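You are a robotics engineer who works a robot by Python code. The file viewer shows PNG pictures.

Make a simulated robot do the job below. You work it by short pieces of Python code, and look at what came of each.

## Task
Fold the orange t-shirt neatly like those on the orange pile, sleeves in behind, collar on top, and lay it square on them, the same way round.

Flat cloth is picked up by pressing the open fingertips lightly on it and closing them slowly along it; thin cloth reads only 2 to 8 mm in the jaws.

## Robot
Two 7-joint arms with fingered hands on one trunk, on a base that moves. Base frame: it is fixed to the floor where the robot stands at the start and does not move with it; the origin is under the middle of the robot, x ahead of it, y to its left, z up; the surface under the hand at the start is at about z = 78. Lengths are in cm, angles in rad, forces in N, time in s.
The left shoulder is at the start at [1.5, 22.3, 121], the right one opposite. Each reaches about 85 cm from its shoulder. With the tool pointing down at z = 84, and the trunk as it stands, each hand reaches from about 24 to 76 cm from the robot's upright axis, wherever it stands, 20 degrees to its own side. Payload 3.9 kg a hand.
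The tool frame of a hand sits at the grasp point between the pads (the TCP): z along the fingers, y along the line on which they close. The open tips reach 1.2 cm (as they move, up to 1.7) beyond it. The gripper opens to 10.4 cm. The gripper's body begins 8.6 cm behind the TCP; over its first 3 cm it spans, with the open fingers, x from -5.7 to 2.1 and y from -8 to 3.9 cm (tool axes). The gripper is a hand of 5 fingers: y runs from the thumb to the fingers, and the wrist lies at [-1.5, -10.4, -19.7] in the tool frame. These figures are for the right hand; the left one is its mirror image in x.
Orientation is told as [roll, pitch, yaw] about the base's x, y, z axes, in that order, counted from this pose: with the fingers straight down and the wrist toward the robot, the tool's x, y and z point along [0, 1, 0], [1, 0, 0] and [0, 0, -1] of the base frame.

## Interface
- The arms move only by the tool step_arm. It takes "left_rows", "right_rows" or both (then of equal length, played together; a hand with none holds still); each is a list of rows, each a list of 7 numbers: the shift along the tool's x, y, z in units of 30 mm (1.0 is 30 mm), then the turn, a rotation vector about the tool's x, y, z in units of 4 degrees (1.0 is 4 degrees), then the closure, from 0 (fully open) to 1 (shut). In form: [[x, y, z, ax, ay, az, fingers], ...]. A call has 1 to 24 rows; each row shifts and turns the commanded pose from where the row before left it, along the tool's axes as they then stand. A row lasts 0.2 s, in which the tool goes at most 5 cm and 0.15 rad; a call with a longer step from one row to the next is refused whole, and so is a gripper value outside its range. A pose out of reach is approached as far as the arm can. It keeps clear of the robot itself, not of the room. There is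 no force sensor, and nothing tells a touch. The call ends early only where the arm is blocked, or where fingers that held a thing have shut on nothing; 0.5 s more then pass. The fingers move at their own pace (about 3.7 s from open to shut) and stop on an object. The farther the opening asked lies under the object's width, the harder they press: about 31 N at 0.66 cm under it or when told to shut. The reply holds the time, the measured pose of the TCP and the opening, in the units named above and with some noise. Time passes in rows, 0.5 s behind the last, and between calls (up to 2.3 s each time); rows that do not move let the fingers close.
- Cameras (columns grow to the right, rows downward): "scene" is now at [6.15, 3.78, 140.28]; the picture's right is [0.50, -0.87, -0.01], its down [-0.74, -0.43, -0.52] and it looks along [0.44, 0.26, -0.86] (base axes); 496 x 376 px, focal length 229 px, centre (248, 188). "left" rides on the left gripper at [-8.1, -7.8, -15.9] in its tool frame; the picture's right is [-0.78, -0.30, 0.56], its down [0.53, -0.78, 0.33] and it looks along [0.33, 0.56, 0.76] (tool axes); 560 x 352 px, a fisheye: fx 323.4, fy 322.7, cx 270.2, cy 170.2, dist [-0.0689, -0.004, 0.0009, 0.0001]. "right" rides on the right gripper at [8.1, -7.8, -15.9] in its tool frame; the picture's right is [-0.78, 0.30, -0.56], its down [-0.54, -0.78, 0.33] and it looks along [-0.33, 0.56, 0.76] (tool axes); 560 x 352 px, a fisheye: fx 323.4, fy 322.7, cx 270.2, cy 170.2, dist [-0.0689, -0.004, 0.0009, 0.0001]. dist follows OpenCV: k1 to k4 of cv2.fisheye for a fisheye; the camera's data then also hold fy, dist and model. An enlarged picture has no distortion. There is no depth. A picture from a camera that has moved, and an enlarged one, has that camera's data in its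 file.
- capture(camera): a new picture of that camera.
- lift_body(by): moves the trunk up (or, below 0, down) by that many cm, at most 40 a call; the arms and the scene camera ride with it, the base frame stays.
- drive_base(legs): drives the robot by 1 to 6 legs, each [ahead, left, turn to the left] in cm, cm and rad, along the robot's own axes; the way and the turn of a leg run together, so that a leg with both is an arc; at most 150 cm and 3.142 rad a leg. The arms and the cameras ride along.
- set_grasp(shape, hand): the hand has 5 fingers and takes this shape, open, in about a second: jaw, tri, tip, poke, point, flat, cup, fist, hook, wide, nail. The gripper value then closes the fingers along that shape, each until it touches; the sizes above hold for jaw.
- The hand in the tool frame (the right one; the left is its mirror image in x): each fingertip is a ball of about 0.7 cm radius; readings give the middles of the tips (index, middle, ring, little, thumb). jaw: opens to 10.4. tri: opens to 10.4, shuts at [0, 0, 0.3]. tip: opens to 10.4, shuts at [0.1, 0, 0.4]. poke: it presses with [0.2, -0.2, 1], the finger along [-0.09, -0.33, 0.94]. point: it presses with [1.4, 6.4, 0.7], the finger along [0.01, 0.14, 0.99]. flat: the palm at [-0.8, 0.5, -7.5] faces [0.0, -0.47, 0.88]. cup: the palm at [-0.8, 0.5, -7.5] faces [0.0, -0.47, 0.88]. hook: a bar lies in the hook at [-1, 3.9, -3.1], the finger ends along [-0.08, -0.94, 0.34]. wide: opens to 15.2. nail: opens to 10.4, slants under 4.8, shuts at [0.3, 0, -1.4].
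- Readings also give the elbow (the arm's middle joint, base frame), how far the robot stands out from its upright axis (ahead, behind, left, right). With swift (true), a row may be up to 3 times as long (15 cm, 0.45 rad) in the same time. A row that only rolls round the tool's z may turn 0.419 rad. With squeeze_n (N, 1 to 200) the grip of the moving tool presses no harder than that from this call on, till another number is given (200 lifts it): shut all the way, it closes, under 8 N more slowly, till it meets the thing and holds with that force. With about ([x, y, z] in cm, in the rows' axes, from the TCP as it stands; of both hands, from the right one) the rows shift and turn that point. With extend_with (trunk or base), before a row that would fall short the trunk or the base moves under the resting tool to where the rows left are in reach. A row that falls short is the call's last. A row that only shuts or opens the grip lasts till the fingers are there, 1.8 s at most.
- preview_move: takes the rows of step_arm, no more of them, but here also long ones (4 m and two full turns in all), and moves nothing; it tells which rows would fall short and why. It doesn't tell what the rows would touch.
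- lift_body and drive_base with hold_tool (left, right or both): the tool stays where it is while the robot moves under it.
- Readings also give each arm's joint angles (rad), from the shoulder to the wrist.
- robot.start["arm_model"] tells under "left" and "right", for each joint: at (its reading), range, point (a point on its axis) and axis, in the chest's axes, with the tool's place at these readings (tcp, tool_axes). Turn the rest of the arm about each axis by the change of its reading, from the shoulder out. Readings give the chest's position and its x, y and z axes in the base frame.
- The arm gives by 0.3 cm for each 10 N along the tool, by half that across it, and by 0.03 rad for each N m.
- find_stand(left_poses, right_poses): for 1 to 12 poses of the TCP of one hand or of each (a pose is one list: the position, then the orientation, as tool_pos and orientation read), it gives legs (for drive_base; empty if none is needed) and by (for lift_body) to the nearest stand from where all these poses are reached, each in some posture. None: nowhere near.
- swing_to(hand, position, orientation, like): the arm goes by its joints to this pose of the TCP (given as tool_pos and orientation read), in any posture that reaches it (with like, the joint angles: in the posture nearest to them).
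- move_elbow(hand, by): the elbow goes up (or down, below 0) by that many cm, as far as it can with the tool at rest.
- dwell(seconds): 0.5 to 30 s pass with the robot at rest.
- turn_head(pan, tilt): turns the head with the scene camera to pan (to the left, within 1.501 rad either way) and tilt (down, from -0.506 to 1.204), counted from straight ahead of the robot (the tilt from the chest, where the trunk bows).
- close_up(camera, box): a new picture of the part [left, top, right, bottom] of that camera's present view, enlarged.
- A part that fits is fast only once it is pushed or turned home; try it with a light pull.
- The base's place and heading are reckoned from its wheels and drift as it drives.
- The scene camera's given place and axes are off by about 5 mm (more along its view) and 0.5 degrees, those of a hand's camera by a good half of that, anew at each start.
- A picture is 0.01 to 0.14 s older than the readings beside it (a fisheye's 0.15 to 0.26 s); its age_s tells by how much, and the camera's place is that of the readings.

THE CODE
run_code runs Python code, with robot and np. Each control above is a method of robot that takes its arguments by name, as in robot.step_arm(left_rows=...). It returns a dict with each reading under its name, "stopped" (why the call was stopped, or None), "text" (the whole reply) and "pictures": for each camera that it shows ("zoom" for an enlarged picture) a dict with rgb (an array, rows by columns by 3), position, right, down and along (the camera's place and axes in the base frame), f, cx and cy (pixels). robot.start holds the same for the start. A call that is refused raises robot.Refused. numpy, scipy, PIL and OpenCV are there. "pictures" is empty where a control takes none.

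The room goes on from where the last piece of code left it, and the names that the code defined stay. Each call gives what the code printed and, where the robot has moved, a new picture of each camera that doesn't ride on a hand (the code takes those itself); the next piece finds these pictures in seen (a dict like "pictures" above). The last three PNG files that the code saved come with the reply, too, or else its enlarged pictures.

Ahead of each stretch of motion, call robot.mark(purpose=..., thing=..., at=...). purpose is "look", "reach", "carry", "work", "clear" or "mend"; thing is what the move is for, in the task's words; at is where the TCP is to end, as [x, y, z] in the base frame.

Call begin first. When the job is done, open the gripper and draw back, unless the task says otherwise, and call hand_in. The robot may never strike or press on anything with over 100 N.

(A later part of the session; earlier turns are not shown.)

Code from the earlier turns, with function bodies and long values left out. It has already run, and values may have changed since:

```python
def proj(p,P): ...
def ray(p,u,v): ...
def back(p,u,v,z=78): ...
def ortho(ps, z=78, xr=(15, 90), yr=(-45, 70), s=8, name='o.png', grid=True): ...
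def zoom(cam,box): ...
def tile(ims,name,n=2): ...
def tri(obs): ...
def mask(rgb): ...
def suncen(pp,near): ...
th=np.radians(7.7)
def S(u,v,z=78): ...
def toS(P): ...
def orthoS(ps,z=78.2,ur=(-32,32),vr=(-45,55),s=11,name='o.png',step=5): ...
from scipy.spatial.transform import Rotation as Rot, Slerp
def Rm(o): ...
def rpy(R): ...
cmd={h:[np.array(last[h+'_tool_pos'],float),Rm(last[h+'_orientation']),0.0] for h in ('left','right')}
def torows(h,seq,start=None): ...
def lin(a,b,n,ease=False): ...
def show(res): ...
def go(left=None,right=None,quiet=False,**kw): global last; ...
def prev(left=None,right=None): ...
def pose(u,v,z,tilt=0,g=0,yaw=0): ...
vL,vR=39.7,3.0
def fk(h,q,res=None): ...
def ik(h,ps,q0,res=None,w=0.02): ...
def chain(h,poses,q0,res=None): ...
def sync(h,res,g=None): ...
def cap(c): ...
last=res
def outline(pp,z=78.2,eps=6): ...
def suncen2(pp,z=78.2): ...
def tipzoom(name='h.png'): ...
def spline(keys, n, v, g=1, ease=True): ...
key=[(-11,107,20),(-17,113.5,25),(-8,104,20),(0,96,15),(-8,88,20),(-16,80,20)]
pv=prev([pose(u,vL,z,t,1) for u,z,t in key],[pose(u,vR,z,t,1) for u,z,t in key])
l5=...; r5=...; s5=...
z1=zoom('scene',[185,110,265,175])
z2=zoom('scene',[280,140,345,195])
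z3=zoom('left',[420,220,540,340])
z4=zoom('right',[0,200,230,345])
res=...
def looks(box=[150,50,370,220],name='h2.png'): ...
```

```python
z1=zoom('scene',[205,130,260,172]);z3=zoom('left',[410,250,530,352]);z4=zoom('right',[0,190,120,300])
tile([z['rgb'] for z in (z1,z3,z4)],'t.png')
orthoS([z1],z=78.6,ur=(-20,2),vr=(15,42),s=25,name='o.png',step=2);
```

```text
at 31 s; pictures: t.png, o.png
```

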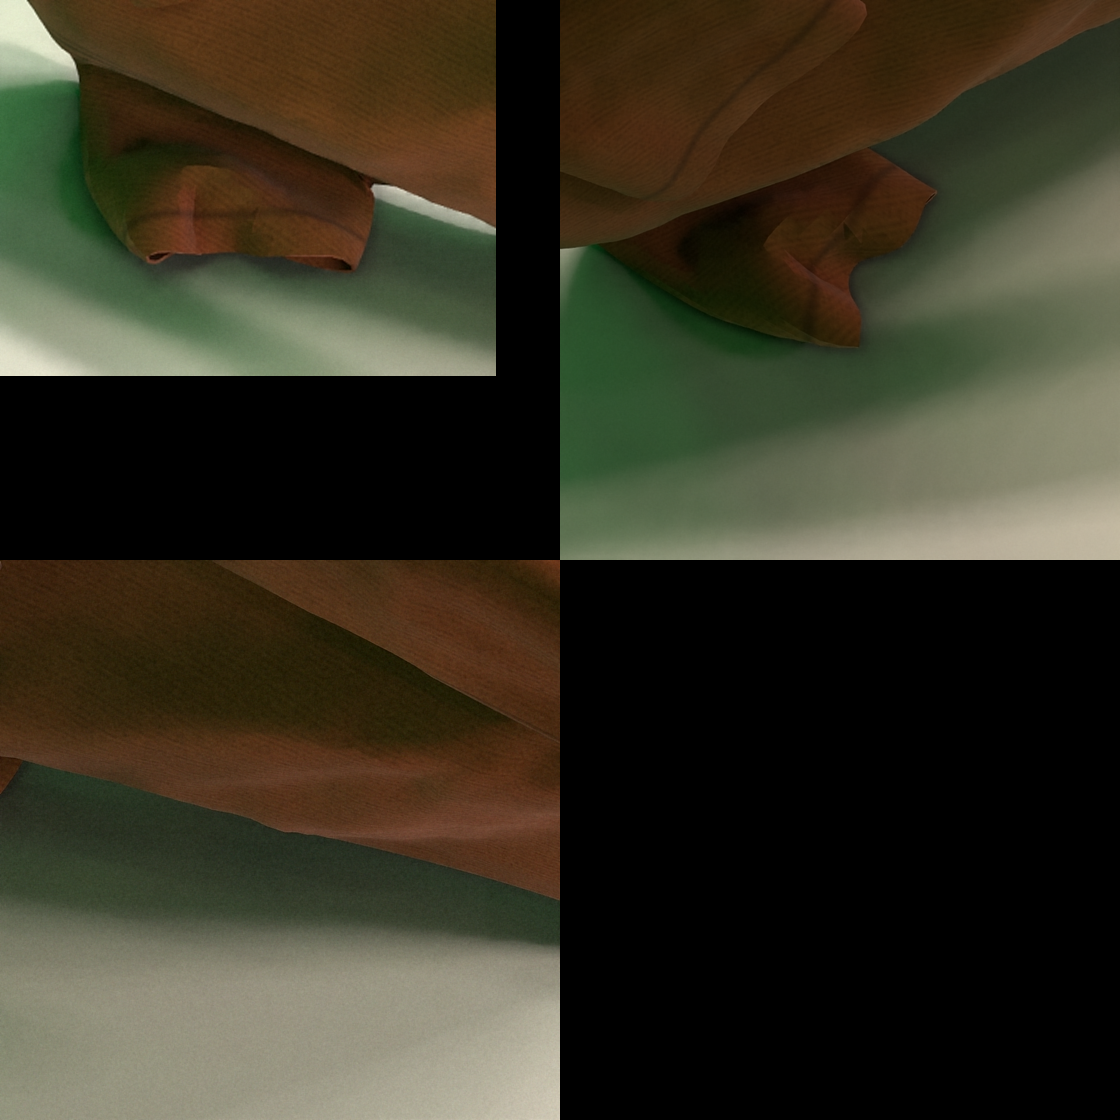

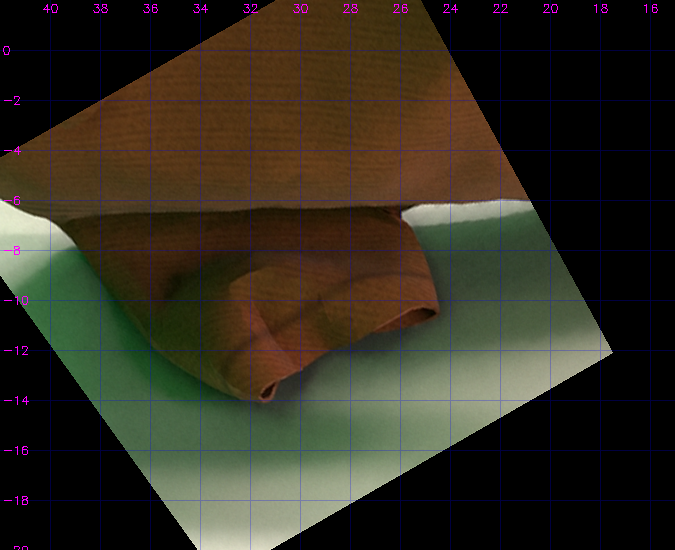

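```python
kl=[(-7,103.2,20),(-2.5,102.6,19),(2,99.2,17),(7,94.6,15)];kr=[(-7,102,20),(-2.5,101.4,19),(2,98,17),(7,93.3,15)]
pv=prev(spline(kl,16,vL),spline(kr,16,vR))
if 'every row is in reach' in pv['text']:
    res=go(spline(kl,16,vL),spline(kr,16,vR));print(toS(res['left_elbow']))
    l6,r6,s6,s6b=looks([170,50,370,200])
    orthoS([s6,s6b],z=78.4,ur=(-20,20),vr=(-8,50),s=16,name='o.png',step=2);
```

```text
every row is in reach
left fingertips at the last pose, as now bent (base frame): [[60.9, 40.2, 94.6], [59.8, 42.0, 94.6], [59.2, 43.3, 94.8], [58.9, 44.8, 96.0], [59.6, 40.4, 94.9]]
right fingertips at the last pose, as now bent (base frame): [[65.4, 5.2, 93.2], [65.8, 3.4, 93.1], [65.1, 1.8, 93.4], [65.2, 0.2, 94.6], [64.7, 4.2, 93.6]]
left S [ 6.96 39.55 94.82] err [-0.02 -0.15  0.22] ori [0.002, -0.262, 0.131] w 0.03 q [0.73, 0.583, -0.049, 1.225, 0.654, -1.061, -0.18]
right S [ 6.97  3.   93.33] err [-0.03 -0.    0.03] ori [-0.002, -0.262, 0.136] w 0.25 q [1.48, -0.038, -1.791, 1.056, 0.641, -1.058, 1.48]
t 35.1 stopped None
[-36.61742494  35.17338043 101.6       ]
at 35 s; pictures: scene, h2.png, o.png
```

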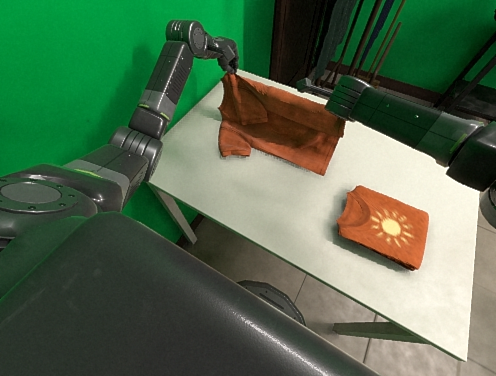

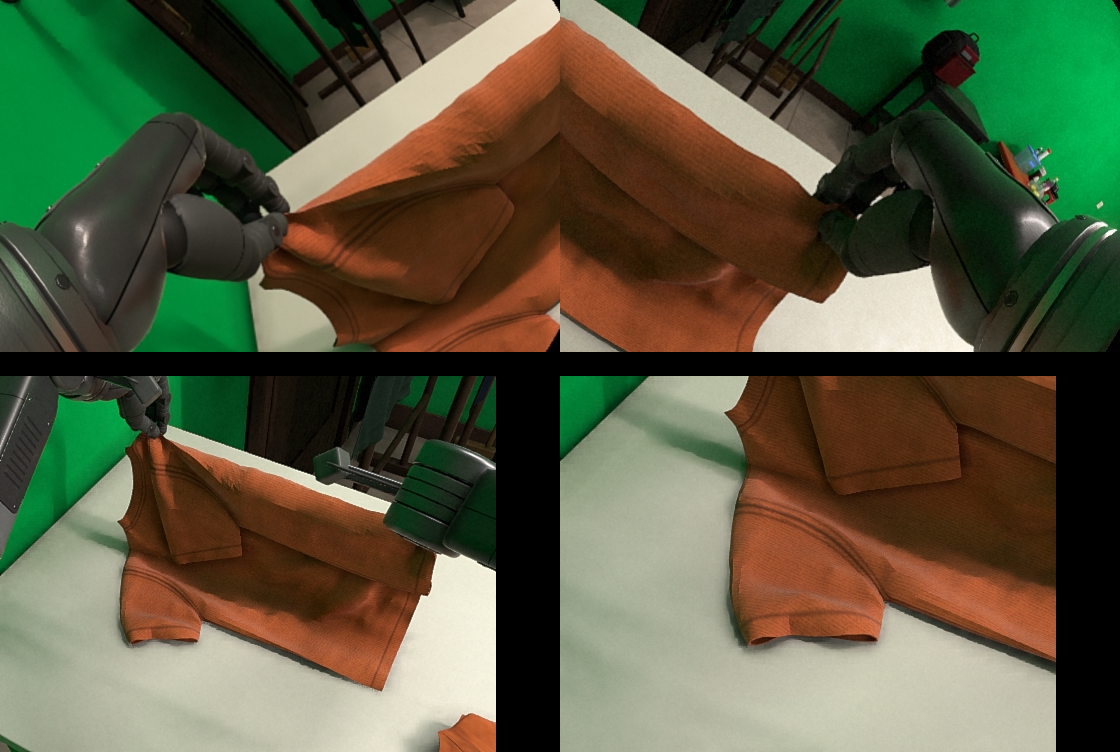

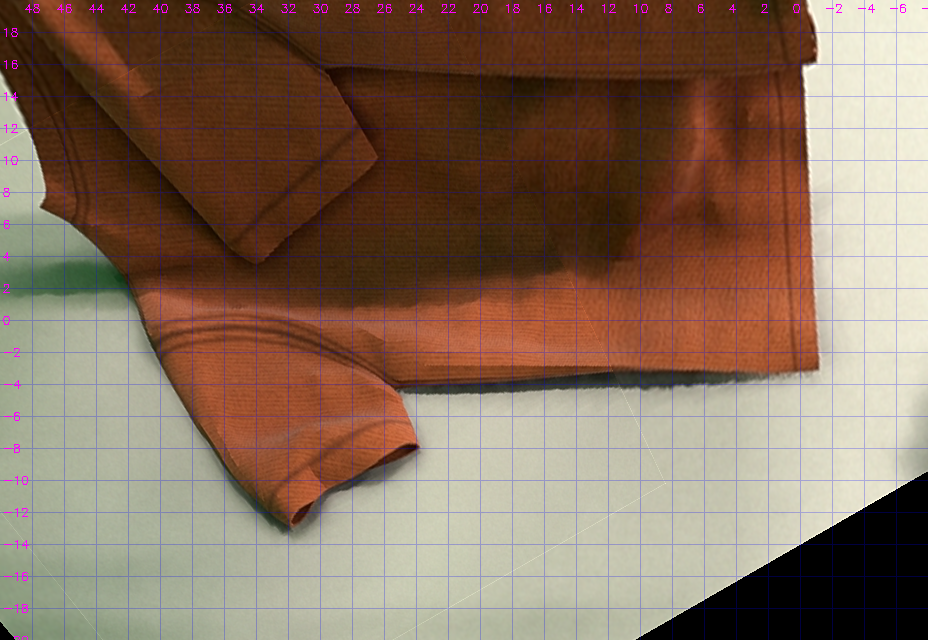

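```python
robot.mark(purpose='work',thing='fold the body of the orange t-shirt over both sleeves',at=S(-12.8,vL,80).tolist())
kl=[(7,94.6,15),(2,94.2,17),(-2.5,91,20),(-5.5,87.8,22)];kr=[(7,93.3,15),(2.5,92.8,17),(-1.2,89.8,20),(-3.6,86.8,22)]
fl=[(-5.5,87.8,22),(-12.8,80,24)];fr=[(-3.6,86.8,22),(-10.3,80,24)]
pv=prev(spline(kl,13,vL)+spline(fl,10,vL),spline(kr,13,vR)+spline(fr,10,vR))
if 'every row is in reach' in pv['text']:
    res=go(spline(kl,13,vL),spline(kr,13,vR));print(toS(res['left_elbow']))
    l6,r6,s6,s6b=looks([170,60,370,210])
```

```text
every row is in reach
left fingertips at the last pose, as now bent (base frame): [[41.3, 37.6, 80.3], [40.4, 39.2, 80.1], [39.6, 40.7, 80.2], [39.1, 42.1, 81.4], [39.9, 37.8, 80.3]]
right fingertips at the last pose, as now bent (base frame): [[48.2, 2.9, 80.1], [48.6, 1.0, 80.1], [47.9, -0.6, 80.2], [47.8, -2.2, 81.4], [47.5, 1.9, 80.4]]
left S [-5.56 39.62 88.01] err [-0.05 -0.09  0.21] ori [-0.002, -0.382, 0.133] w 0.03 q [0.112, 0.6, 0.23, 1.691, 0.735, -0.874, -0.164]
right S [-3.63  2.99 86.85] err [-0.03 -0.01  0.05] ori [-0.002, -0.381, 0.138] w 0.25 q [1.307, 0.052, -1.861, 1.473, 0.243, -1.353, 1.815]
t 38.1 stopped None
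[-51.53045941  36.07969308  94.6       ]
at 38 s; pictures: scene, h2.png
```

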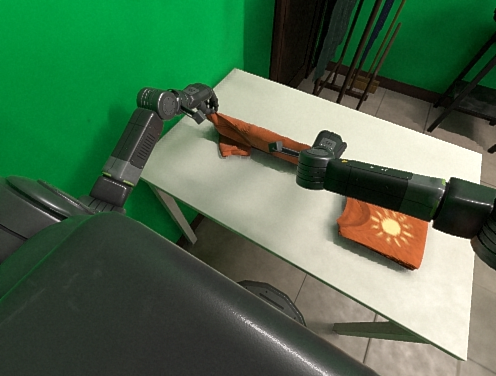

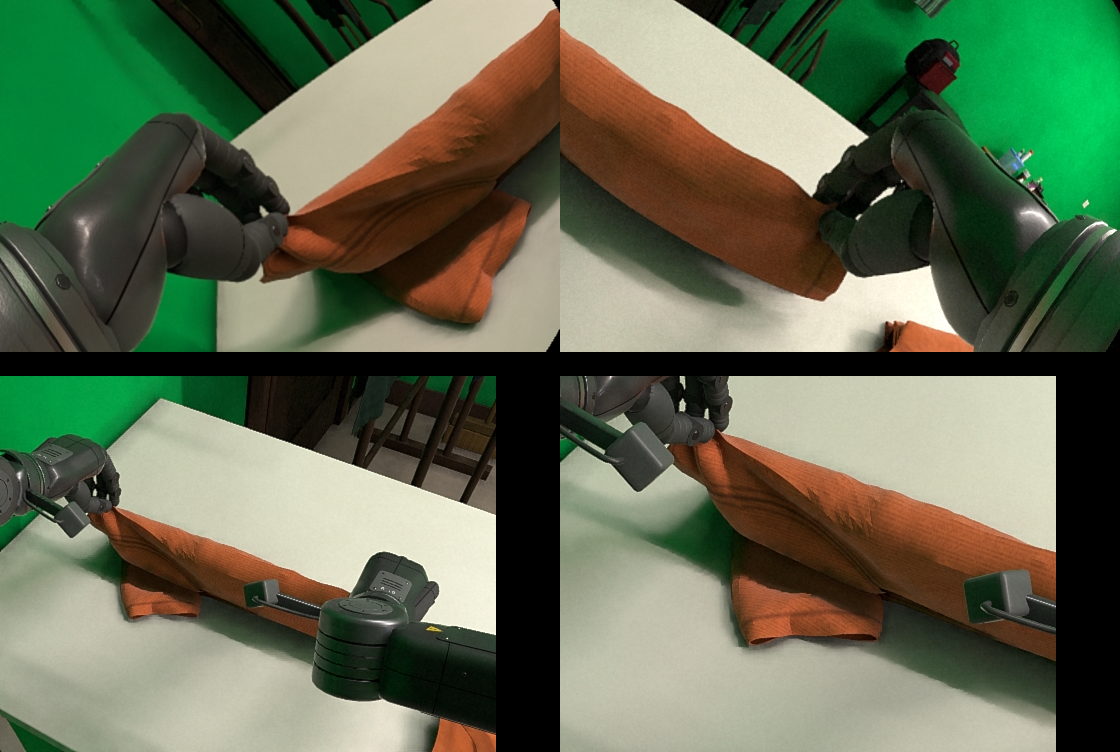

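```python
d=ray(r6,826-560,301);T=np.array(last['right_tool_pos'])
for t in np.arange(18,28,1.):
    P=r6['position']+t*d;print(t,toS(P).round(1),round(np.linalg.norm(P-T),1))
d=ray(l6,496,189)
for t in np.arange(24,36,2.):
    P=l6['position']+t*d;print(t,toS(P).round(1))
print(toS(tri([(l6,496,189),(s6b,881-560,592-376)])[0]))
```

```text
18.0 [-8.   1.8 86. ] 4.6
19.0 [-7.5  1.3 85.3] 4.5
20.0 [-7.   0.8 84.6] 4.6
21.0 [-6.5  0.3 83.9] 4.9
22.0 [-6.  -0.2 83.2] 5.4
23.0 [-5.5 -0.7 82.5] 6.0
24.0 [-5.  -1.2 81.8] 6.7
25.0 [-4.5 -1.7 81.1] 7.5
26.0 [-4.  -2.2 80.4] 8.3
27.0 [-3.5 -2.8 79.7] 9.2
24.0 [-6.2 26.  80.3]
26.0 [-5.1 25.5 78.6]
28.0 [-4.1 25.  77. ]
30.0 [-3.1 24.5 75.3]
32.0 [-2.  24.1 73.7]
34.0 [-1.  23.6 72.1]
[-4.93901023 25.49161191 79.17      ]
at 38 s; pictures: none, as the robot has not moved
```

```python
def pathT(keys,n,v,g=1):
    from scipy.interpolate import PchipInterpolator as PI
    K=np.array(keys,float);f=PI(np.linspace(0,1,len(K)),K);t=np.arange(1,n+1)/n;t=0.6*t+0.4*t*t*(3-2*t)
    return [pose(k[0],v,k[1],k[2],g) for k in f(t)]
fl=[(-5.5,87.8,22),(-7.2,85.6,25),(-10,83.2,27),(-12.6,80.5,25)];fr=[(-3.6,86.8,22),(-4.3,83.9,29),(-7.3,82.6,31),(-10.2,80.4,27)]
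pv=prev(pathT(fl,14,vL),pathT(fr,14,vR))
if 'every row is in reach' in pv['text']:
    res=go(pathT(fl,14,vL),pathT(fr,14,vR));print(toS(res['left_elbow']),toS(res['right_elbow']))
    l6,r6,s6,s6b=looks([170,80,370,230])
    o=[orthoS([x],z=79,name=None,vr=(-8,52),ur=(-24,12),s=10)[0] for x in (l6,r6,s6)];tile(o,'o.png')
```

```text
every row is in reach
left fingertips at the last pose, as now bent (base frame): [[41.5, 37.6, 80.8], [40.6, 39.2, 80.6], [39.7, 40.7, 80.8], [39.2, 42.1, 81.9], [40.1, 37.8, 80.8]]
right fingertips at the last pose, as now bent (base frame): [[48.3, 2.9, 80.6], [48.7, 1.1, 80.5], [48.0, -0.6, 80.6], [47.8, -2.2, 81.8], [47.6, 1.9, 80.8]]
left S [-12.71  39.61  80.73] err [-0.09 -0.1   0.23] ori [-0.005, -0.436, 0.133] w 0.03 q [-0.202, 0.546, 0.307, 1.735, 0.867, -0.597, -0.318]
right S [-10.23   2.97  80.5 ] err [-0.03 -0.04  0.1 ] ori [-0.002, -0.475, 0.138] w 0.25 q [1.15, 0.017, -1.998, 1.531, 0.003, -1.51, 1.998]
t 42.5 stopped None
[-60.18834389  34.73762887  93.5       ] [-26.54031011 -26.1295702  106.3       ]
at 43 s; pictures: scene, h2.png, o.png
```

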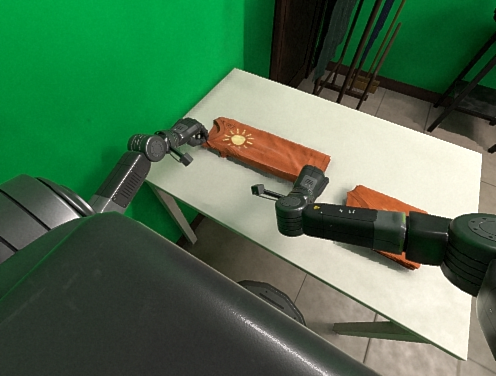

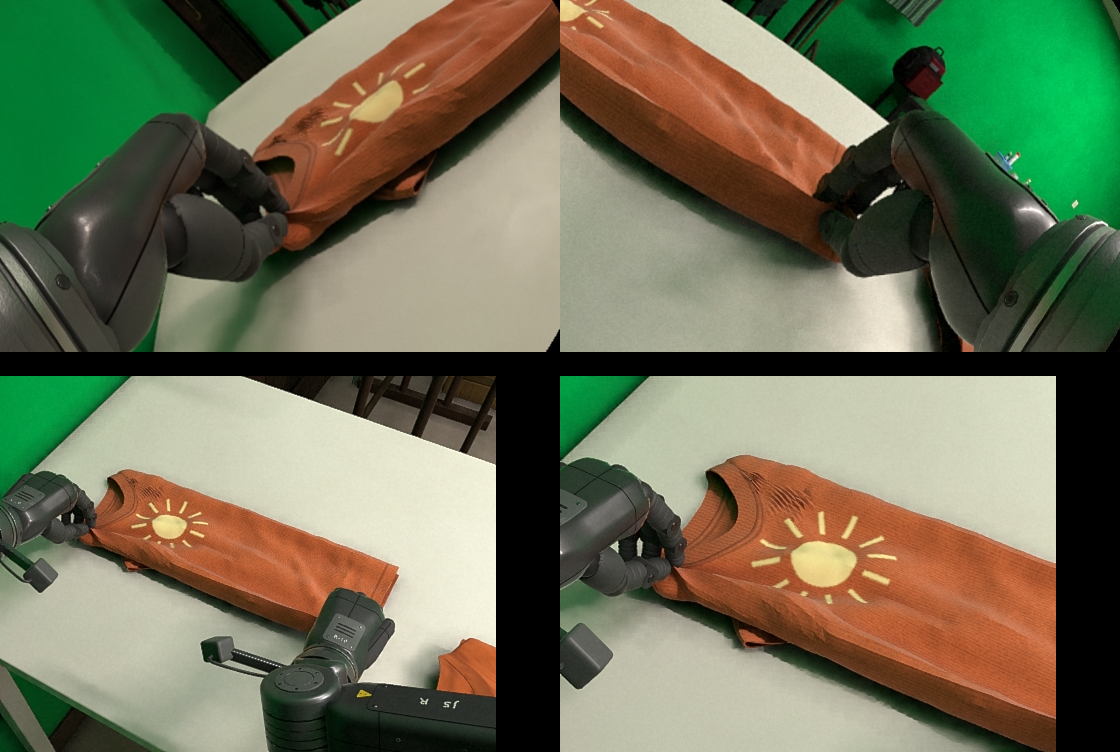

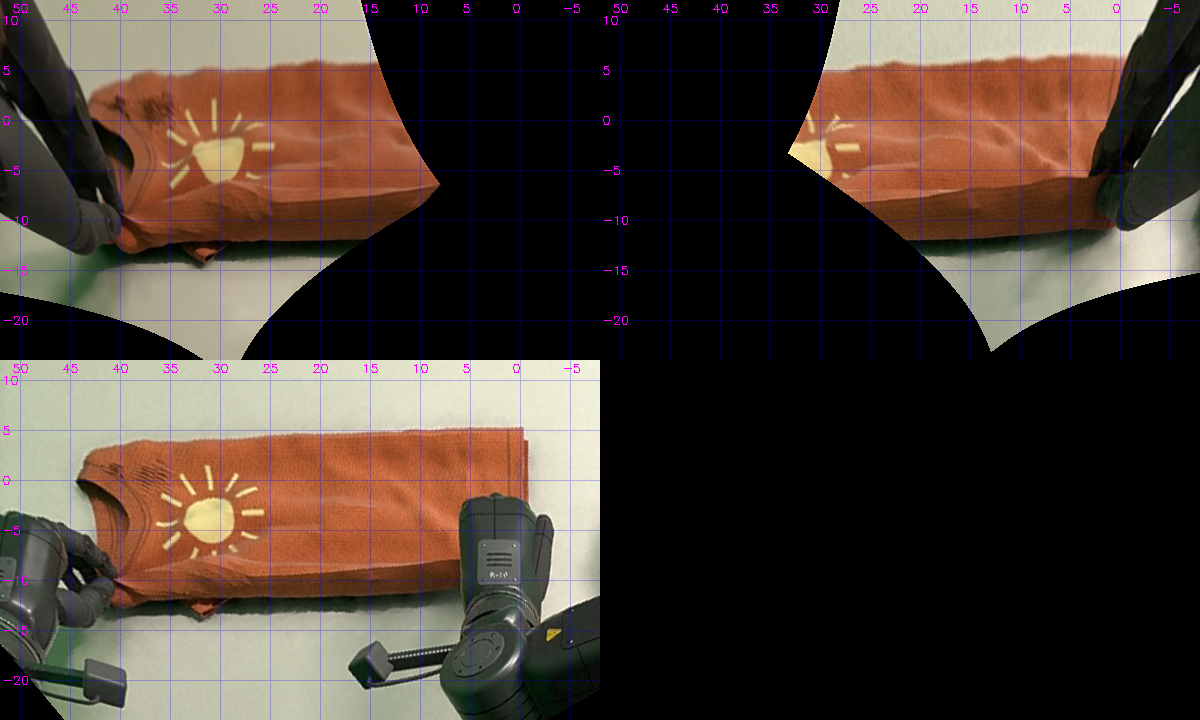

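```python
zl=zoom('left',[240,40,460,260]);zr=zoom('right',[0,0,300,280]);zs=zoom('scene',[195,105,275,170]);zs2=zoom('scene',[265,125,345,190])
tile([z['rgb'] for z in (zl,zr,zs,zs2)],'t.png')
print('sun',toS(tri([(l6,376,101),(s6b,824-560,564-376)])[0]))
for z in (79,80,81):
    o=[orthoS([x],z=z,name=None,vr=(-4,48),ur=(-18,10),s=10,step=2)[0] for x in (l6,r6,s6)]
    for x in (l6,r6,s6):
        _,O=orthoS([x],z=z,ur=(-20,12),vr=(-5,50),s=10,name=None);m=mask(O);out=[]
        for v in (38,30,22,15,8,2):
            c=m[:,int((50-v)*10)];i=np.nonzero(c)[0]
            out.append((v,round(12-i[0]/10,1),round(12-i[-1]/10,1)) if len(i) else None)
        print(z,out)
```

```text
sun [-4.79083734 30.24461568 79.85      ]
79 [(38, np.float64(4.5), np.float64(-13.0)), (30, np.float64(4.9), np.float64(-11.9)), (22, np.float64(5.5), np.float64(-11.9)), (15, np.float64(5.6), np.float64(-11.6)), None, None]
79 [None, (30, np.float64(4.3), np.float64(-1.8)), (22, np.float64(5.6), np.float64(-11.5)), (15, np.float64(5.7), np.float64(-11.7)), (8, np.float64(6.0), np.float64(-11.1)), (2, np.float64(6.2), np.float64(-1.3))]
79 [(38, np.float64(3.8), np.float64(-12.1)), (30, np.float64(3.9), np.float64(-11.7)), (22, np.float64(4.5), np.float64(-11.6)), (15, np.float64(4.7), np.float64(-11.3)), (8, np.float64(5.0), np.float64(-9.9)), (2, np.float64(5.1), np.float64(-1.3))]
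80 [(38, np.float64(2.0), np.float64(-14.2)), (30, np.float64(2.4), np.float64(-12.9)), (22, np.float64(3.2), np.float64(-13.0)), (15, np.float64(1.7), np.float64(-11.9)), None, None]
80 [None, (30, np.float64(-2.2), np.float64(-4.0)), (22, np.float64(3.1), np.float64(-11.8)), (15, np.float64(3.1), np.float64(-12.8)), (8, np.float64(3.5), np.float64(-12.1)), (2, np.float64(3.5), np.float64(-11.9))]
80 [(38, np.float64(2.8), np.float64(-13.1)), (30, np.float64(3.0), np.float64(-13.6)), (22, np.float64(3.6), np.float64(-12.2)), (15, np.float64(3.8), np.float64(-11.9)), (8, np.float64(4.0), np.float64(-10.9)), (2, np.float64(4.2), np.float64(-2.1))]
81 [(38, np.float64(-0.8), np.float64(-15.2)), (30, np.float64(0.0), np.float64(-14.1)), (22, np.float64(0.8), np.float64(-14.1)), (15, np.float64(-4.0), np.float64(-12.2)), None, None]
81 [None, None, (22, np.float64(0.3), np.float64(-12.2)), (15, np.float64(0.6), np.float64(-13.8)), (8, np.float64(1.1), np.float64(-13.3)), (2, np.float64(0.9), np.float64(-1.6))]
81 [(38, np.float64(1.6), np.float64(-13.9)), (30, np.float64(2.1), np.float64(-14.6)), (22, np.float64(2.7), np.float64(-12.8)), (15, np.float64(2.8), np.float64(-12.6)), (8, np.float64(3.1), np.float64(-11.2)), (2, np.float64(3.2), np.float64(-3.0))]
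at 43 s; pictures: t.png
```

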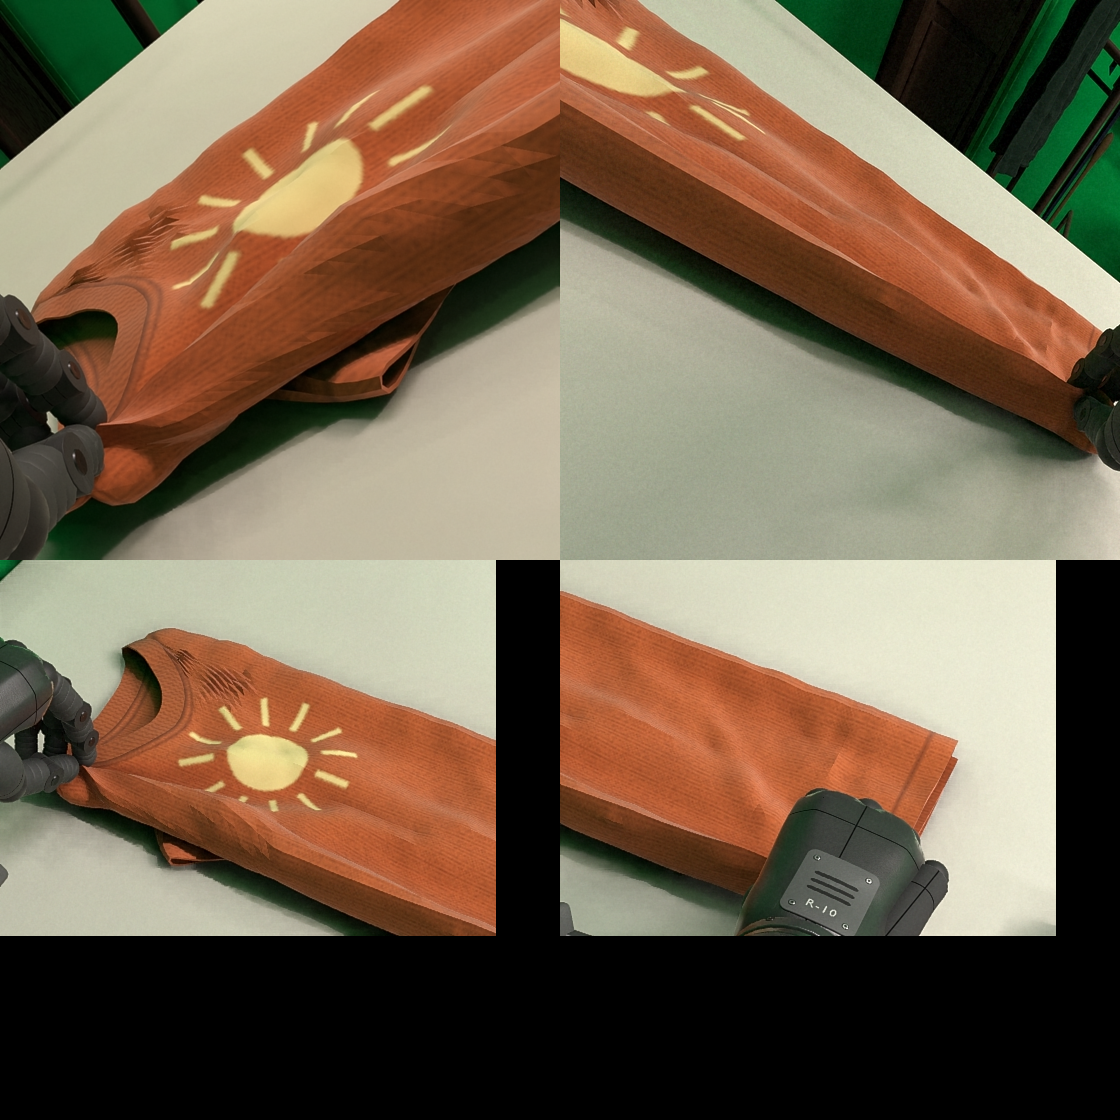

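```python
L1=lin(cmd['left'],pose(-13.7,vL,80.0,25,1),4);R1=lin(cmd['right'],pose(-11.4,vR,80.0,27,1),4)
L2=lin(L1[-1],pose(-14.0,vL,80.3,20,0.66),9);R2=lin(R1[-1],pose(-11.7,vR,80.3,22,0.66),9)
pv=prev(L1+L2,R1+R2)
res=go(L1+L2,R1+R2)
l6,r6,s6,s6b=looks([170,80,370,230])
```

```text
every row is in reach
left fingertips at the last pose, as now bent (base frame): [[40.1, 37.4, 80.4], [39.2, 39.0, 80.3], [38.4, 40.5, 80.5], [38.0, 42.0, 81.7], [38.7, 37.6, 80.6]]
right fingertips at the last pose, as now bent (base frame): [[46.8, 2.7, 80.3], [47.2, 0.9, 80.3], [46.5, -0.8, 80.5], [46.5, -2.4, 81.6], [46.1, 1.7, 80.6]]
left S [-14.08  39.61  80.45] err [-0.07 -0.1   0.15] ori [0.004, -0.351, 0.131] w 3.41 q [-0.211, 0.557, 0.316, 1.77, 0.805, -0.702, -0.251]
right S [-11.7    3.01  80.36] err [-0.    0.    0.06] ori [-0.002, -0.386, 0.136] w 3.56 q [1.157, 0.03, -1.97, 1.573, 0.087, -1.503, 1.967]
t 45.5 stopped None
at 45 s; pictures: scene, h2.png
```

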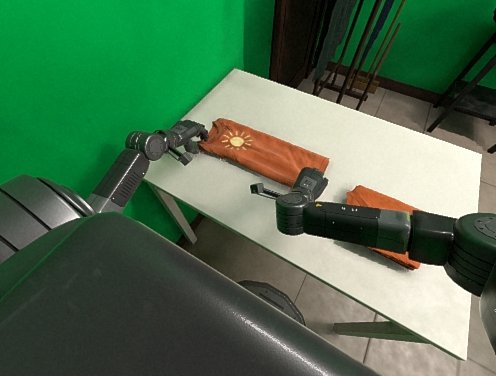

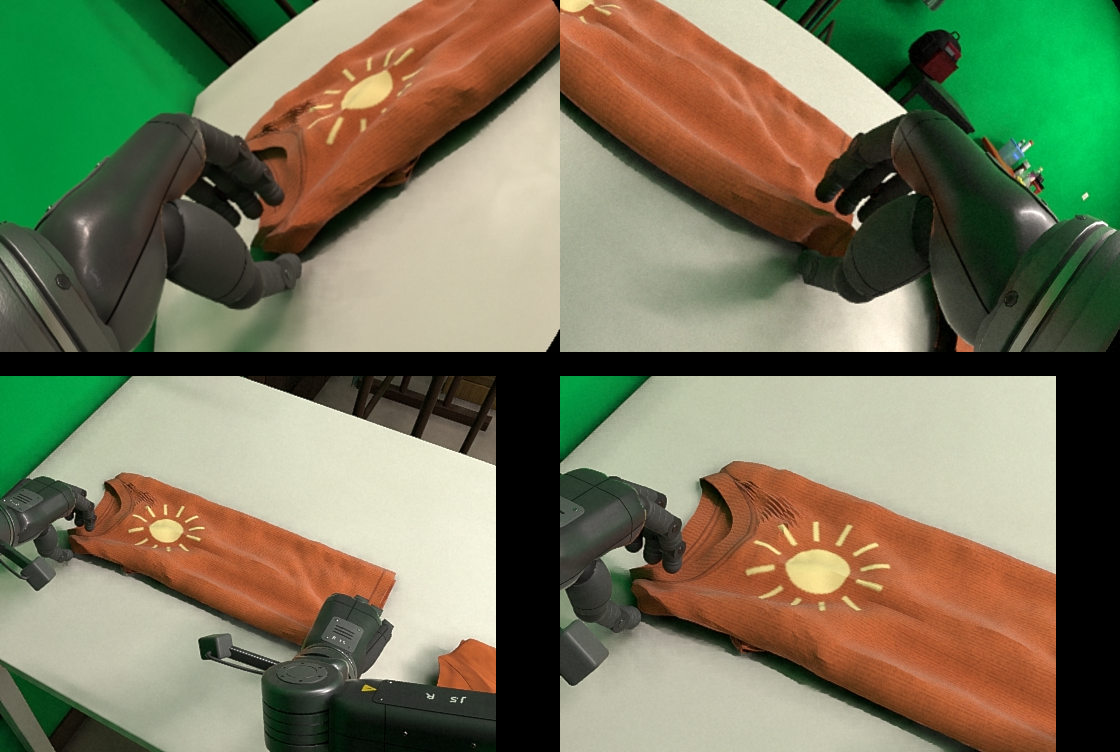

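```python
def stand(u,v,hd,dz):
    a=th+np.radians(hd);Rz=Rot.from_euler('z',a).as_matrix()
    C0=np.array(robot.start['chest axes']).T;c0=np.array(robot.start['chest position'])
    return {'chest axes':(Rz@C0).T.tolist(),'chest position':(S(u,v,0)+Rz@c0+[0,0,dz]).tolist()}
def hp(h,u,v,z,lean=0,g=0,yaw=0):
    # closing direction along the strip; lean>0: fingertips point toward the collar (+V)
    return pose(u,v,z,lean if h=='right' else -lean,g,(90 if h=='right' else -90)+yaw)
print(toS([*last['robot x, y, heading'][:2],0]))
def test(st,K):
    for h,du,q0 in (('left',5.8,[1.16,0.47,-1.34,0.61,-1.14,1.18,1.61]),('left',5.8,[1.16,0.47,-1.34,0.61,2.0,-1.18,-1.53]),('right',-5.8,[1.09,-0.1,-1.34,0.8,1.57,-0.98,-1.06])):
        q=np.array(q0);out=[]
        for uc,v,z,ln in K:
            q,e,m=ik(h,hp(h,uc+du,v,z,ln),q,st);out.append((round(e,1),round(m,2)))
        print('  ',h,[(float(a),float(b)) for a,b in out],q.round(2))
Kp=[(-5,22,80,0),(-5,30,97,0),(-6,24,103,0)]
Kq=[(-11.5,-6,107,0),(-11.5,-18,96,15),(-11.5,-29,84,25)]
for s in [(-57,-5,0,-12),(-57,3,0,-10),(-52,-5,0,-10),(-52,0,0,0),(-52,0,0,-8)]:
    print(s);test(stand(*s),Kp+Kq)
for s in [(-52,-10,-15,-8),(-57,-10,-20,-10),(-52,-5,-20,-8),(-52,0,-25,-8)]:
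    print(s);test(stand(*s),Kq)
```

```text
[-57.49850335  -4.62772211   0.        ]
(-57, -5, 0, -12)
   left [(0.0, 0.61), (0.0, 0.22), (0.0, 0.31), (0.0, 0.64), (0.0, 0.23), (5.9, 0.0)] [ 1.53 -0.4  -1.57  0.61 -1.51  1.25  2.57]
   left [(0.0, 0.5), (0.0, 0.17), (0.0, 0.23), (0.0, 0.54), (0.0, 0.22), (5.9, 0.0)] [ 1.53 -0.4  -1.57  0.61  1.63 -1.25 -0.57]
   right [(0.0, 0.01), (5.2, 0.0), (1.1, 0.0), (0.0, 0.65), (0.0, 0.63), (0.0, 0.61)] [ 0.51  0.98 -0.42  1.65  2.09 -1.39 -1.27]
(-57, 3, 0, -10)
   left [(0.0, 0.73), (0.0, 0.45), (0.0, 0.48), (0.0, 0.49), (1.8, 0.0), (11.4, 0.0)] [ 1.48 -0.4  -1.57  0.71 -1.59  1.11  2.67]
   left [(0.0, 0.61), (0.0, 0.36), (0.0, 0.37), (0.0, 0.47), (1.8, 0.0), (11.4, 0.0)] [ 1.48 -0.4  -1.57  0.71  1.55 -1.11 -0.47]
   right [(0.0, 0.31), (0.0, 0.03), (0.0, 0.26), (0.0, 0.61), (0.0, 0.65), (0.0, 0.48)] [ 0.5   1.05 -0.41  1.43  2.18 -1.53 -1.49]
(-52, -5, 0, -10)
   left [(0.0, 0.74), (0.0, 0.42), (0.0, 0.45), (0.0, 0.53), (0.0, 0.34), (3.8, 0.0)] [ 1.48 -0.4  -1.57  0.72 -1.58  1.26  2.68]
   left [(0.0, 0.61), (0.0, 0.33), (0.0, 0.35), (0.0, 0.63), (0.0, 0.35), (3.8, 0.0)] [ 1.48 -0.4  -1.57  0.72  1.56 -1.26 -0.46]
   right [(0.0, 0.12), (3.4, 0.0), (0.0, 0.05), (0.0, 0.6), (0.0, 0.43), (0.0, 0.66)] [ 0.24  1.02 -0.24  1.81  2.08 -1.35 -1.29]
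(-52, 0, 0, 0)
   left [(0.0, 0.86), (0.0, 0.63), (0.0, 0.66), (0.0, 0.49), (0.0, 0.19), (8.2, 0.0)] [ 1.26 -0.4  -1.57  0.74 -1.79  1.09  2.71]
   left [(0.0, 0.72), (0.0, 0.51), (0.0, 0.54), (0.0, 0.7), (0.0, 0.19), (8.2, 0.0)] [ 1.26 -0.4  -1.57  0.74  1.35 -1.09 -0.43]
   right [(0.0, 0.24), (0.0, 0.02), (0.0, 0.25), (0.0, 0.44), (0.0, 0.51), (0.0, 0.6)] [ 0.17  0.95 -0.29  1.51  2.06 -1.41 -1.62]
(-52, 0, 0, -8)
   left [(0.0, 0.81), (0.0, 0.53), (0.0, 0.56), (0.0, 0.5), (0.0, 0.18), (7.5, 0.0)] [ 1.43 -0.4  -1.57  0.78 -1.64  1.17  2.74]
   left [(0.0, 0.68), (0.0, 0.43), (0.0, 0.44), (0.0, 0.67), (0.0, 0.18), (7.5, 0.0)] [ 1.43 -0.4  -1.57  0.78  1.5  -1.17 -0.4 ]
   right [(0.0, 0.28), (0.0, 0.02), (0.0, 0.24), (0.0, 0.52), (0.0, 0.47), (0.0, 0.58)] [ 0.18  1.06 -0.2   1.67  2.14 -1.43 -1.45]
(-52, -10, -15, -8)
   left [(0.0, 0.37), (0.0, 0.16), (0.0, 0.13)] [ 1.49 -0.   -1.64  1.04 -1.56  1.26  2.87]
   left [(0.0, 0.65), (0.0, 0.69), (0.0, 0.4)] [ 1.43 -0.   -1.52  1.04  1.46 -1.33 -0.27]
   right [(0.0, 0.56), (0.0, 0.64), (0.0, 0.69)] [ 0.72  0.71 -0.8   1.64  1.98 -1.32 -1.26]
(-57, -10, -20, -10)
   left [(0.0, 0.43), (0.0, 0.24), (0.0, 0.25)] [ 1.54  0.07 -1.66  0.91 -1.47  1.27  2.75]
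   left [(0.0, 0.58), (0.0, 0.65), (0.0, 0.47)] [ 1.46  0.07 -1.49  0.91  1.5  -1.36 -0.39]
   right [(0.0, 0.38), (0.0, 0.73), (0.0, 0.61)] [ 0.95  0.5  -0.92  1.35  2.   -1.4  -1.32]
(-52, -5, -20, -8)
   left [(0.0, 0.25), (0.0, 0.09), (0.0, 0.13)] [ 1.48 -0.06 -1.63  0.9  -1.57  1.27  2.87]
   left [(0.0, 0.68), (0.0, 0.7), (0.0, 0.34)] [ 1.42 -0.06 -1.5   0.9   1.45 -1.33 -0.27]
   right [(0.0, 0.6), (0.0, 0.73), (0.0, 0.58)] [ 0.84  0.68 -0.88  1.46  2.06 -1.42 -1.39]
(-52, 0, -25, -8)
   left [(0.0, 0.13), (0.0, 0.05), (0.0, 0.17)] [ 1.48 -0.13 -1.6   0.7  -1.57  1.27  2.83]
   left [(0.0, 0.71), (0.0, 0.7), (0.0, 0.27)] [ 1.42 -0.13 -1.46  0.7   1.43 -1.33 -0.31]
   right [(0.0, 0.62), (0.0, 0.64), (0.0, 0.46)] [ 0.97  0.6  -0.98  1.24  2.12 -1.54 -1.53]
at 45 s; pictures: none, as the robot has not moved
```

```python
def curve(ps,n,ease=0.6):
    from scipy.interpolate import PchipInterpolator as PI
    P=np.array([p_[0] for p_ in ps]);E=np.unwrap(np.array([rpy(p_[1]) for p_ in ps]),axis=0);G=np.array([p_[2] for p_ in ps])
    d=np.r_[0,np.cumsum(np.linalg.norm(np.diff(P,axis=0),axis=1)+20*np.linalg.norm(np.diff(E,axis=0),axis=1)+1e-3)]
    f=PI(d/d[-1],np.c_[P,E,G]);t=np.arange(1,n+1)/n;t=(1-ease)*t+ease*t*t*(3-2*t)
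    return [[k[:3],Rm(k[3:6]),float(np.clip(k[6],0,1))] for k in f(t)]
Ls=curve([cmd['left'],pose(-15.2,vL,83.5,18,0.6),pose(-13,38,89,10,0.5,-20),pose(-5,33,95,0,0.45,-65)],18)
Rs=curve([cmd['right'],pose(-12.9,vR,83.5,20,0.6),pose(-13.5,2,89,10,0.5,20),pose(-14.5,0,95,0,0.45,65)],18)
pv=prev(Ls,Rs)
if 'every row is in reach' in pv['text']:
    robot.mark(purpose='clear',thing='orange t-shirt folded to a strip',at=Ls[-1][0].tolist())
    res=go(Ls,Rs);print(toS(res['left_elbow']),toS(res['right_elbow']))
    l7,r7,s7,s7b=looks([180,90,350,220])
    o=[orthoS([x],z=79.3,name=None,vr=(-8,52),ur=(-24,12),s=10)[0] for x in (l7,r7,s7)];tile(o,'o.png')
```

```text
every row is in reach
left fingertips at the last pose, as now bent (base frame): [[49.1, 30.0, 94.7], [50.6, 30.9, 94.7], [52.0, 31.7, 95.1], [53.4, 32.4, 96.3], [47.1, 34.5, 94.8]]
right fingertips at the last pose, as now bent (base frame): [[43.6, 1.1, 94.6], [45.2, 0.6, 94.6], [46.7, 0.1, 95.0], [48.3, -0.2, 96.2], [42.7, -3.9, 94.7]]
left S [-5.08 32.92 95.08] err [-0.06 -0.09  0.08] ori [0.002, 0.0, -1.0] w 5.61 q [0.84, 0.773, -0.314, 1.192, 1.395, -1.623, -1.075]
right S [-1.454e+01 -4.000e-02  9.499e+01] err [-0.03 -0.05 -0.01] ori [-0.002, -0.002, 1.267] w 5.64 q [1.731, 0.389, -1.948, 1.81, 1.356, -0.613, 0.428]
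t 50.1 stopped None
[-37.21706556  39.69448993 106.3       ] [-25.02250195 -38.0403325  124.9       ]
at 50 s; pictures: scene, h2.png, o.png
```

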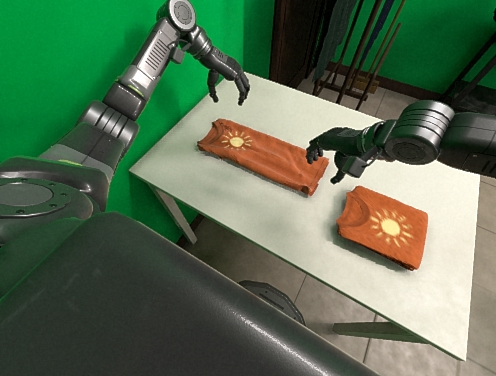

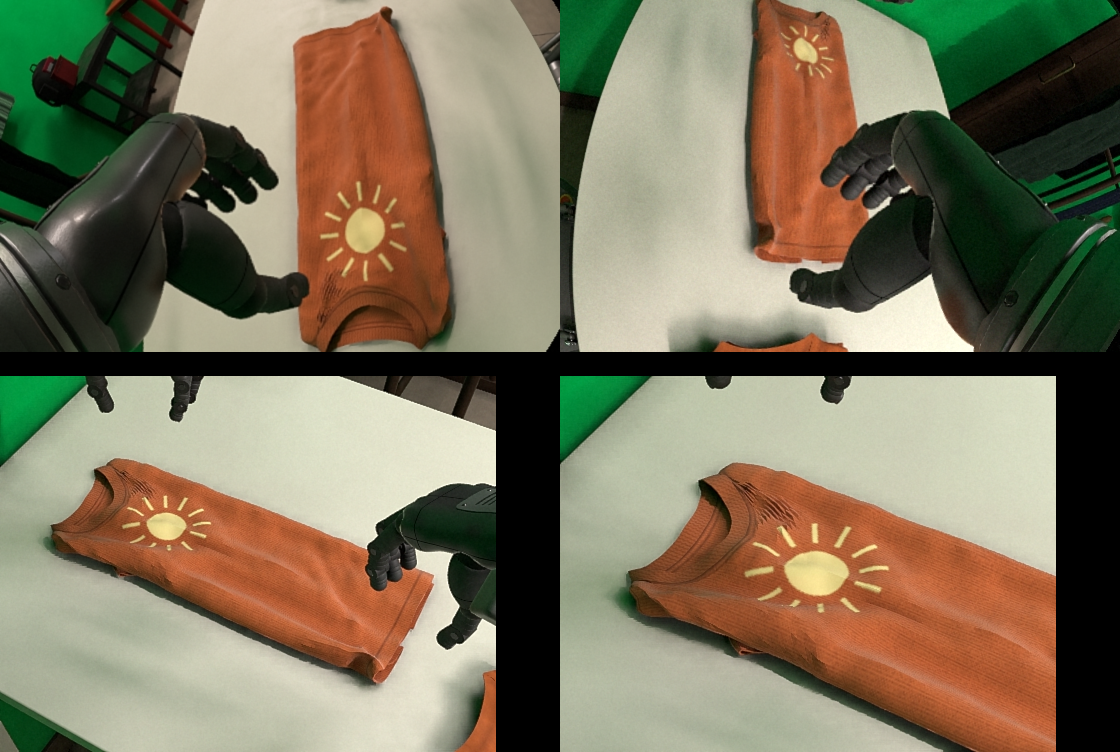

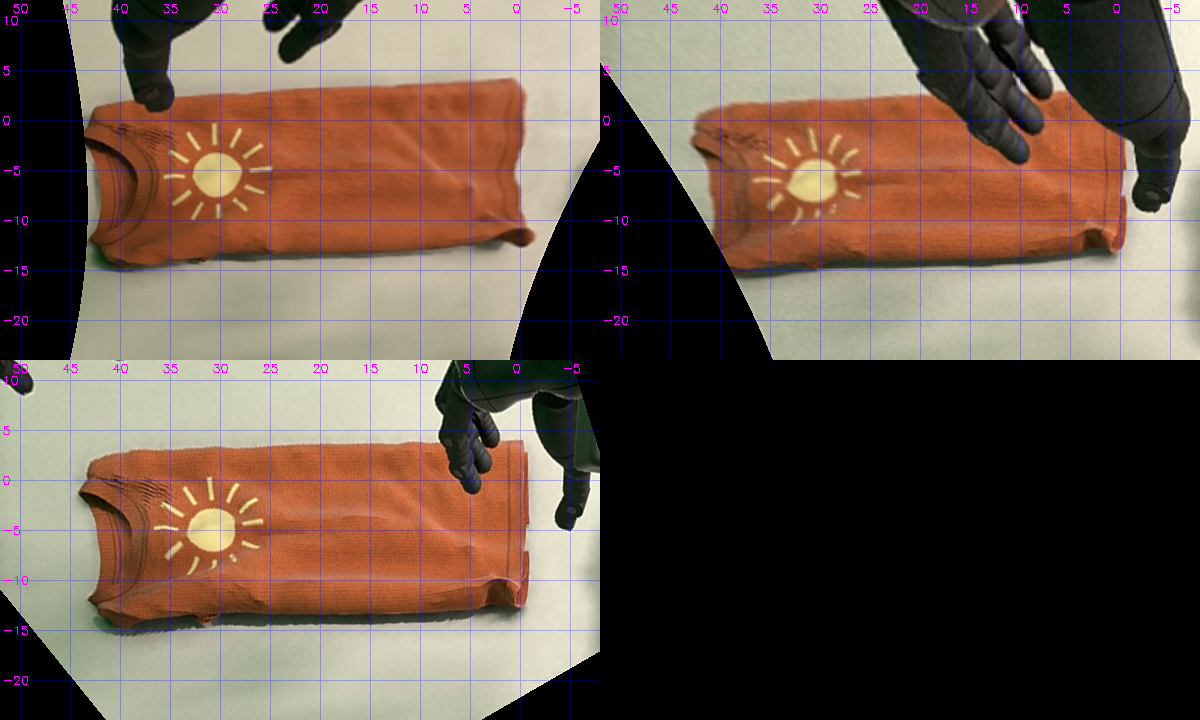

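```python
z1=zoom('right',[170,180,290,290]);z2=zoom('left',[290,0,420,110]);z3=zoom('left',[290,190,470,352]);z4=zoom('right',[170,0,310,120])
tile([z['rgb'] for z in (z1,z2,z3,z4)],'t.png')
z5=zoom('scene',[285,160,330,205]);z6=zoom('scene',[190,115,250,170]);z7=zoom('scene',[330,180,435,275])
tile([z['rgb'] for z in (z5,z6,z7)],'t2.png')
```

```text
at 50 s; pictures: t.png, t2.png
```

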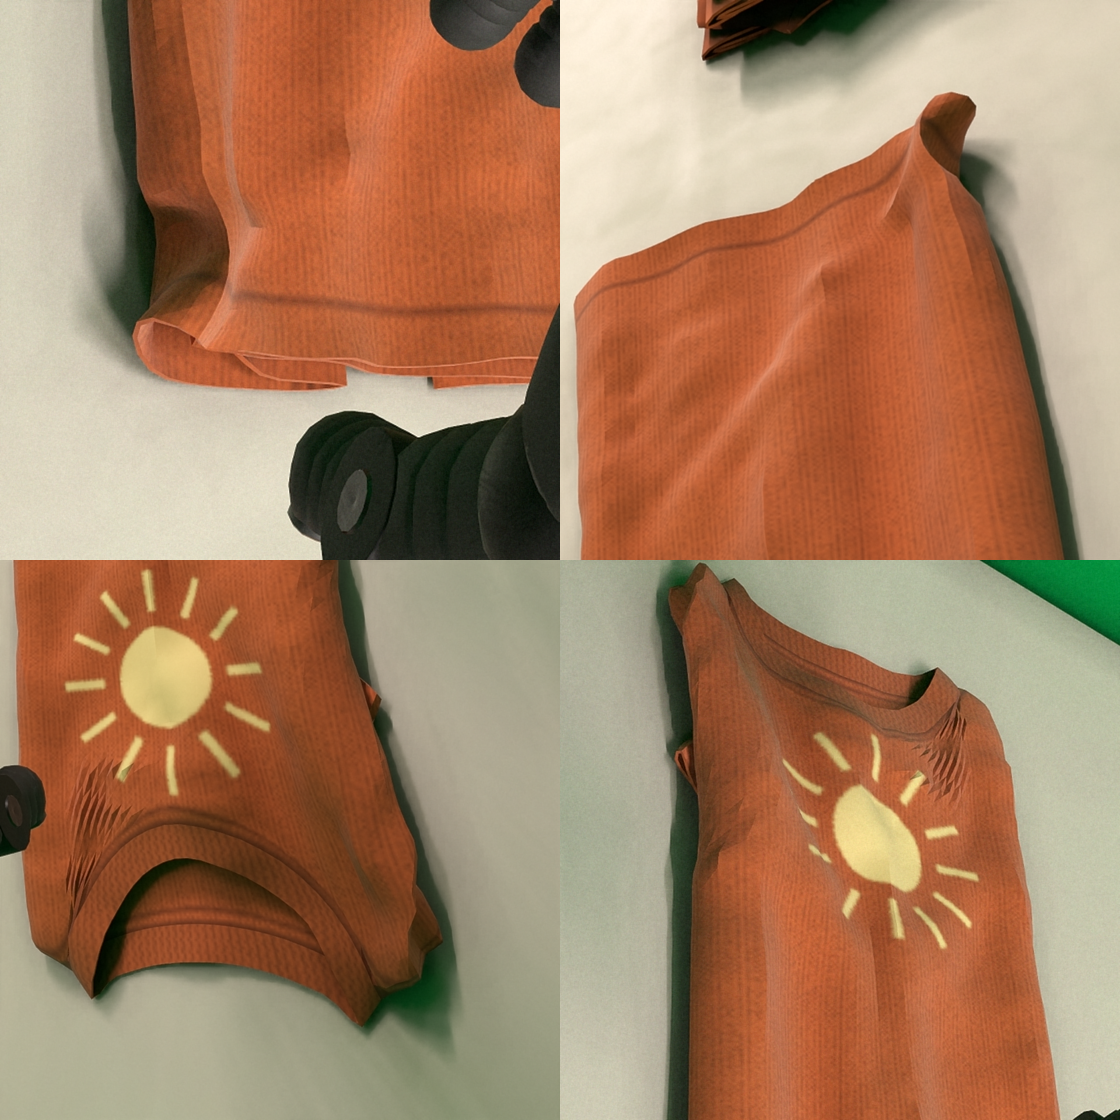

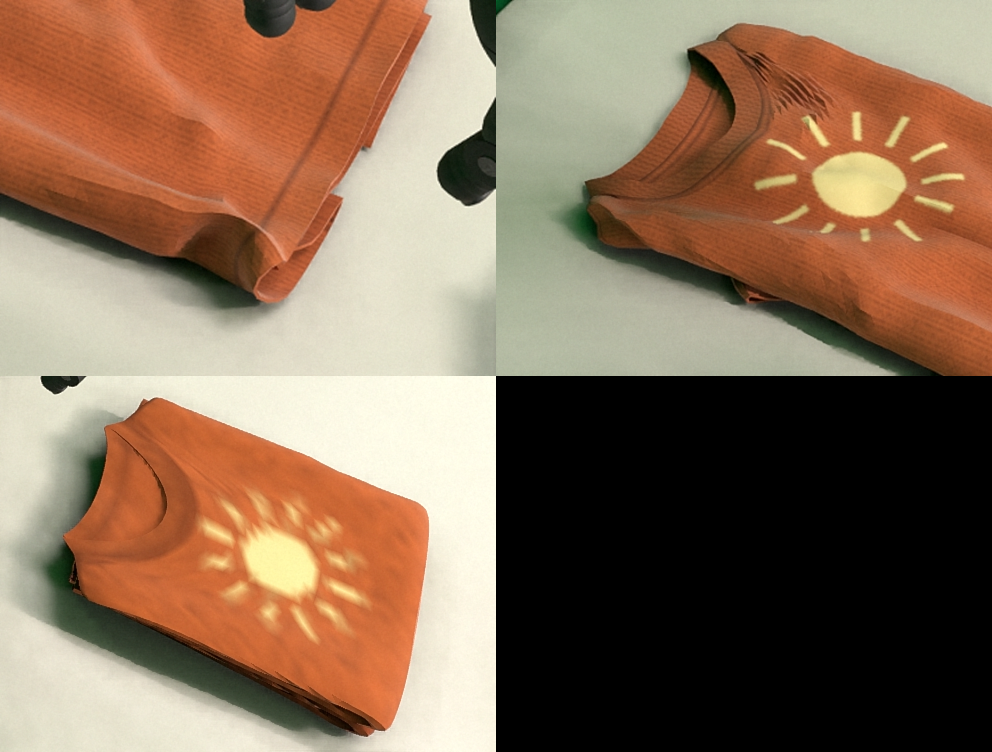

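```python
def T(name,obs):
    X,e=tri(obs);print(name,toS(X).round(1),e);return toS(X)
T('collar far',[(z3,93,997-560),(z4,938-560,667-560),(z6,688-496,50)])
T('collar near',[(z3,361,1024-560),(z4,732-560,578-560),(z6,585-496,183)])
T('hem near top',[(z1,150,319),(z2,955-560,93),(z5,283,258)])
T('near flap edge',[(z1,346,386),(z5,342,197)])
T('far flap edge',[(z1,433,388),(z5,368,149)])
T('sun',[(z3,165,677-560),(z4,876-560,838-560),(z6,859-496,184)])
z8=zoom('right',[140,300,300,352]);z9=zoom('left',[300,0,400,30])
tile([z8['rgb'],z7['rgb']],'t.png')
for x in (l7,r7,s7):
    _,O=orthoS([x],z=79.2,ur=(-20,12),vr=(-5,50),s=10,name=None);m=mask(O);out=[]
    for v in (38,30,22,15,8,2):
        c=m[:,int((50-v)*10)];i=np.nonzero(c)[0]
        out.append((v,float(round(12-i[0]/10,1)),float(round(12-i[-1]/10,1))) if len(i) else None)
    print(out)
```

```text
collar far [-1.4 44.3 78.7] [0.13, 0.28, 0.39]
collar near [-12.   43.3  78.5] [0.08, 0.43, 0.41]
hem near top [-12.5   0.4  80.8] [0.84, 0.24, 0.82]
near flap edge [-9.1 -0.9 82.1] [0.0, 0.0]
far flap edge [-6.9 -1.  82.3] [0.01, 0.01]
sun [-5.8 30.4 79.7] [0.07, 0.4, 0.37]
[(38, 1.7, -14.3), (30, 2.6, -13.3), (22, 3.2, -13.2), (15, 3.4, -13.1), (8, 3.7, -12.7), (2, 4.0, -11.5)]
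[(38, 1.6, -14.9), (30, 2.0, -14.5), (22, 2.4, -13.8), (15, -1.2, -13.8), (8, 2.1, -13.4), (2, -0.2, -11.3)]
[(38, 3.0, -13.9), (30, 3.3, -13.2), (22, 3.5, -13.2), (15, 3.7, -13.2), (8, 3.9, -12.9), (2, 3.8, -11.8)]
at 50 s; pictures: t.png
```

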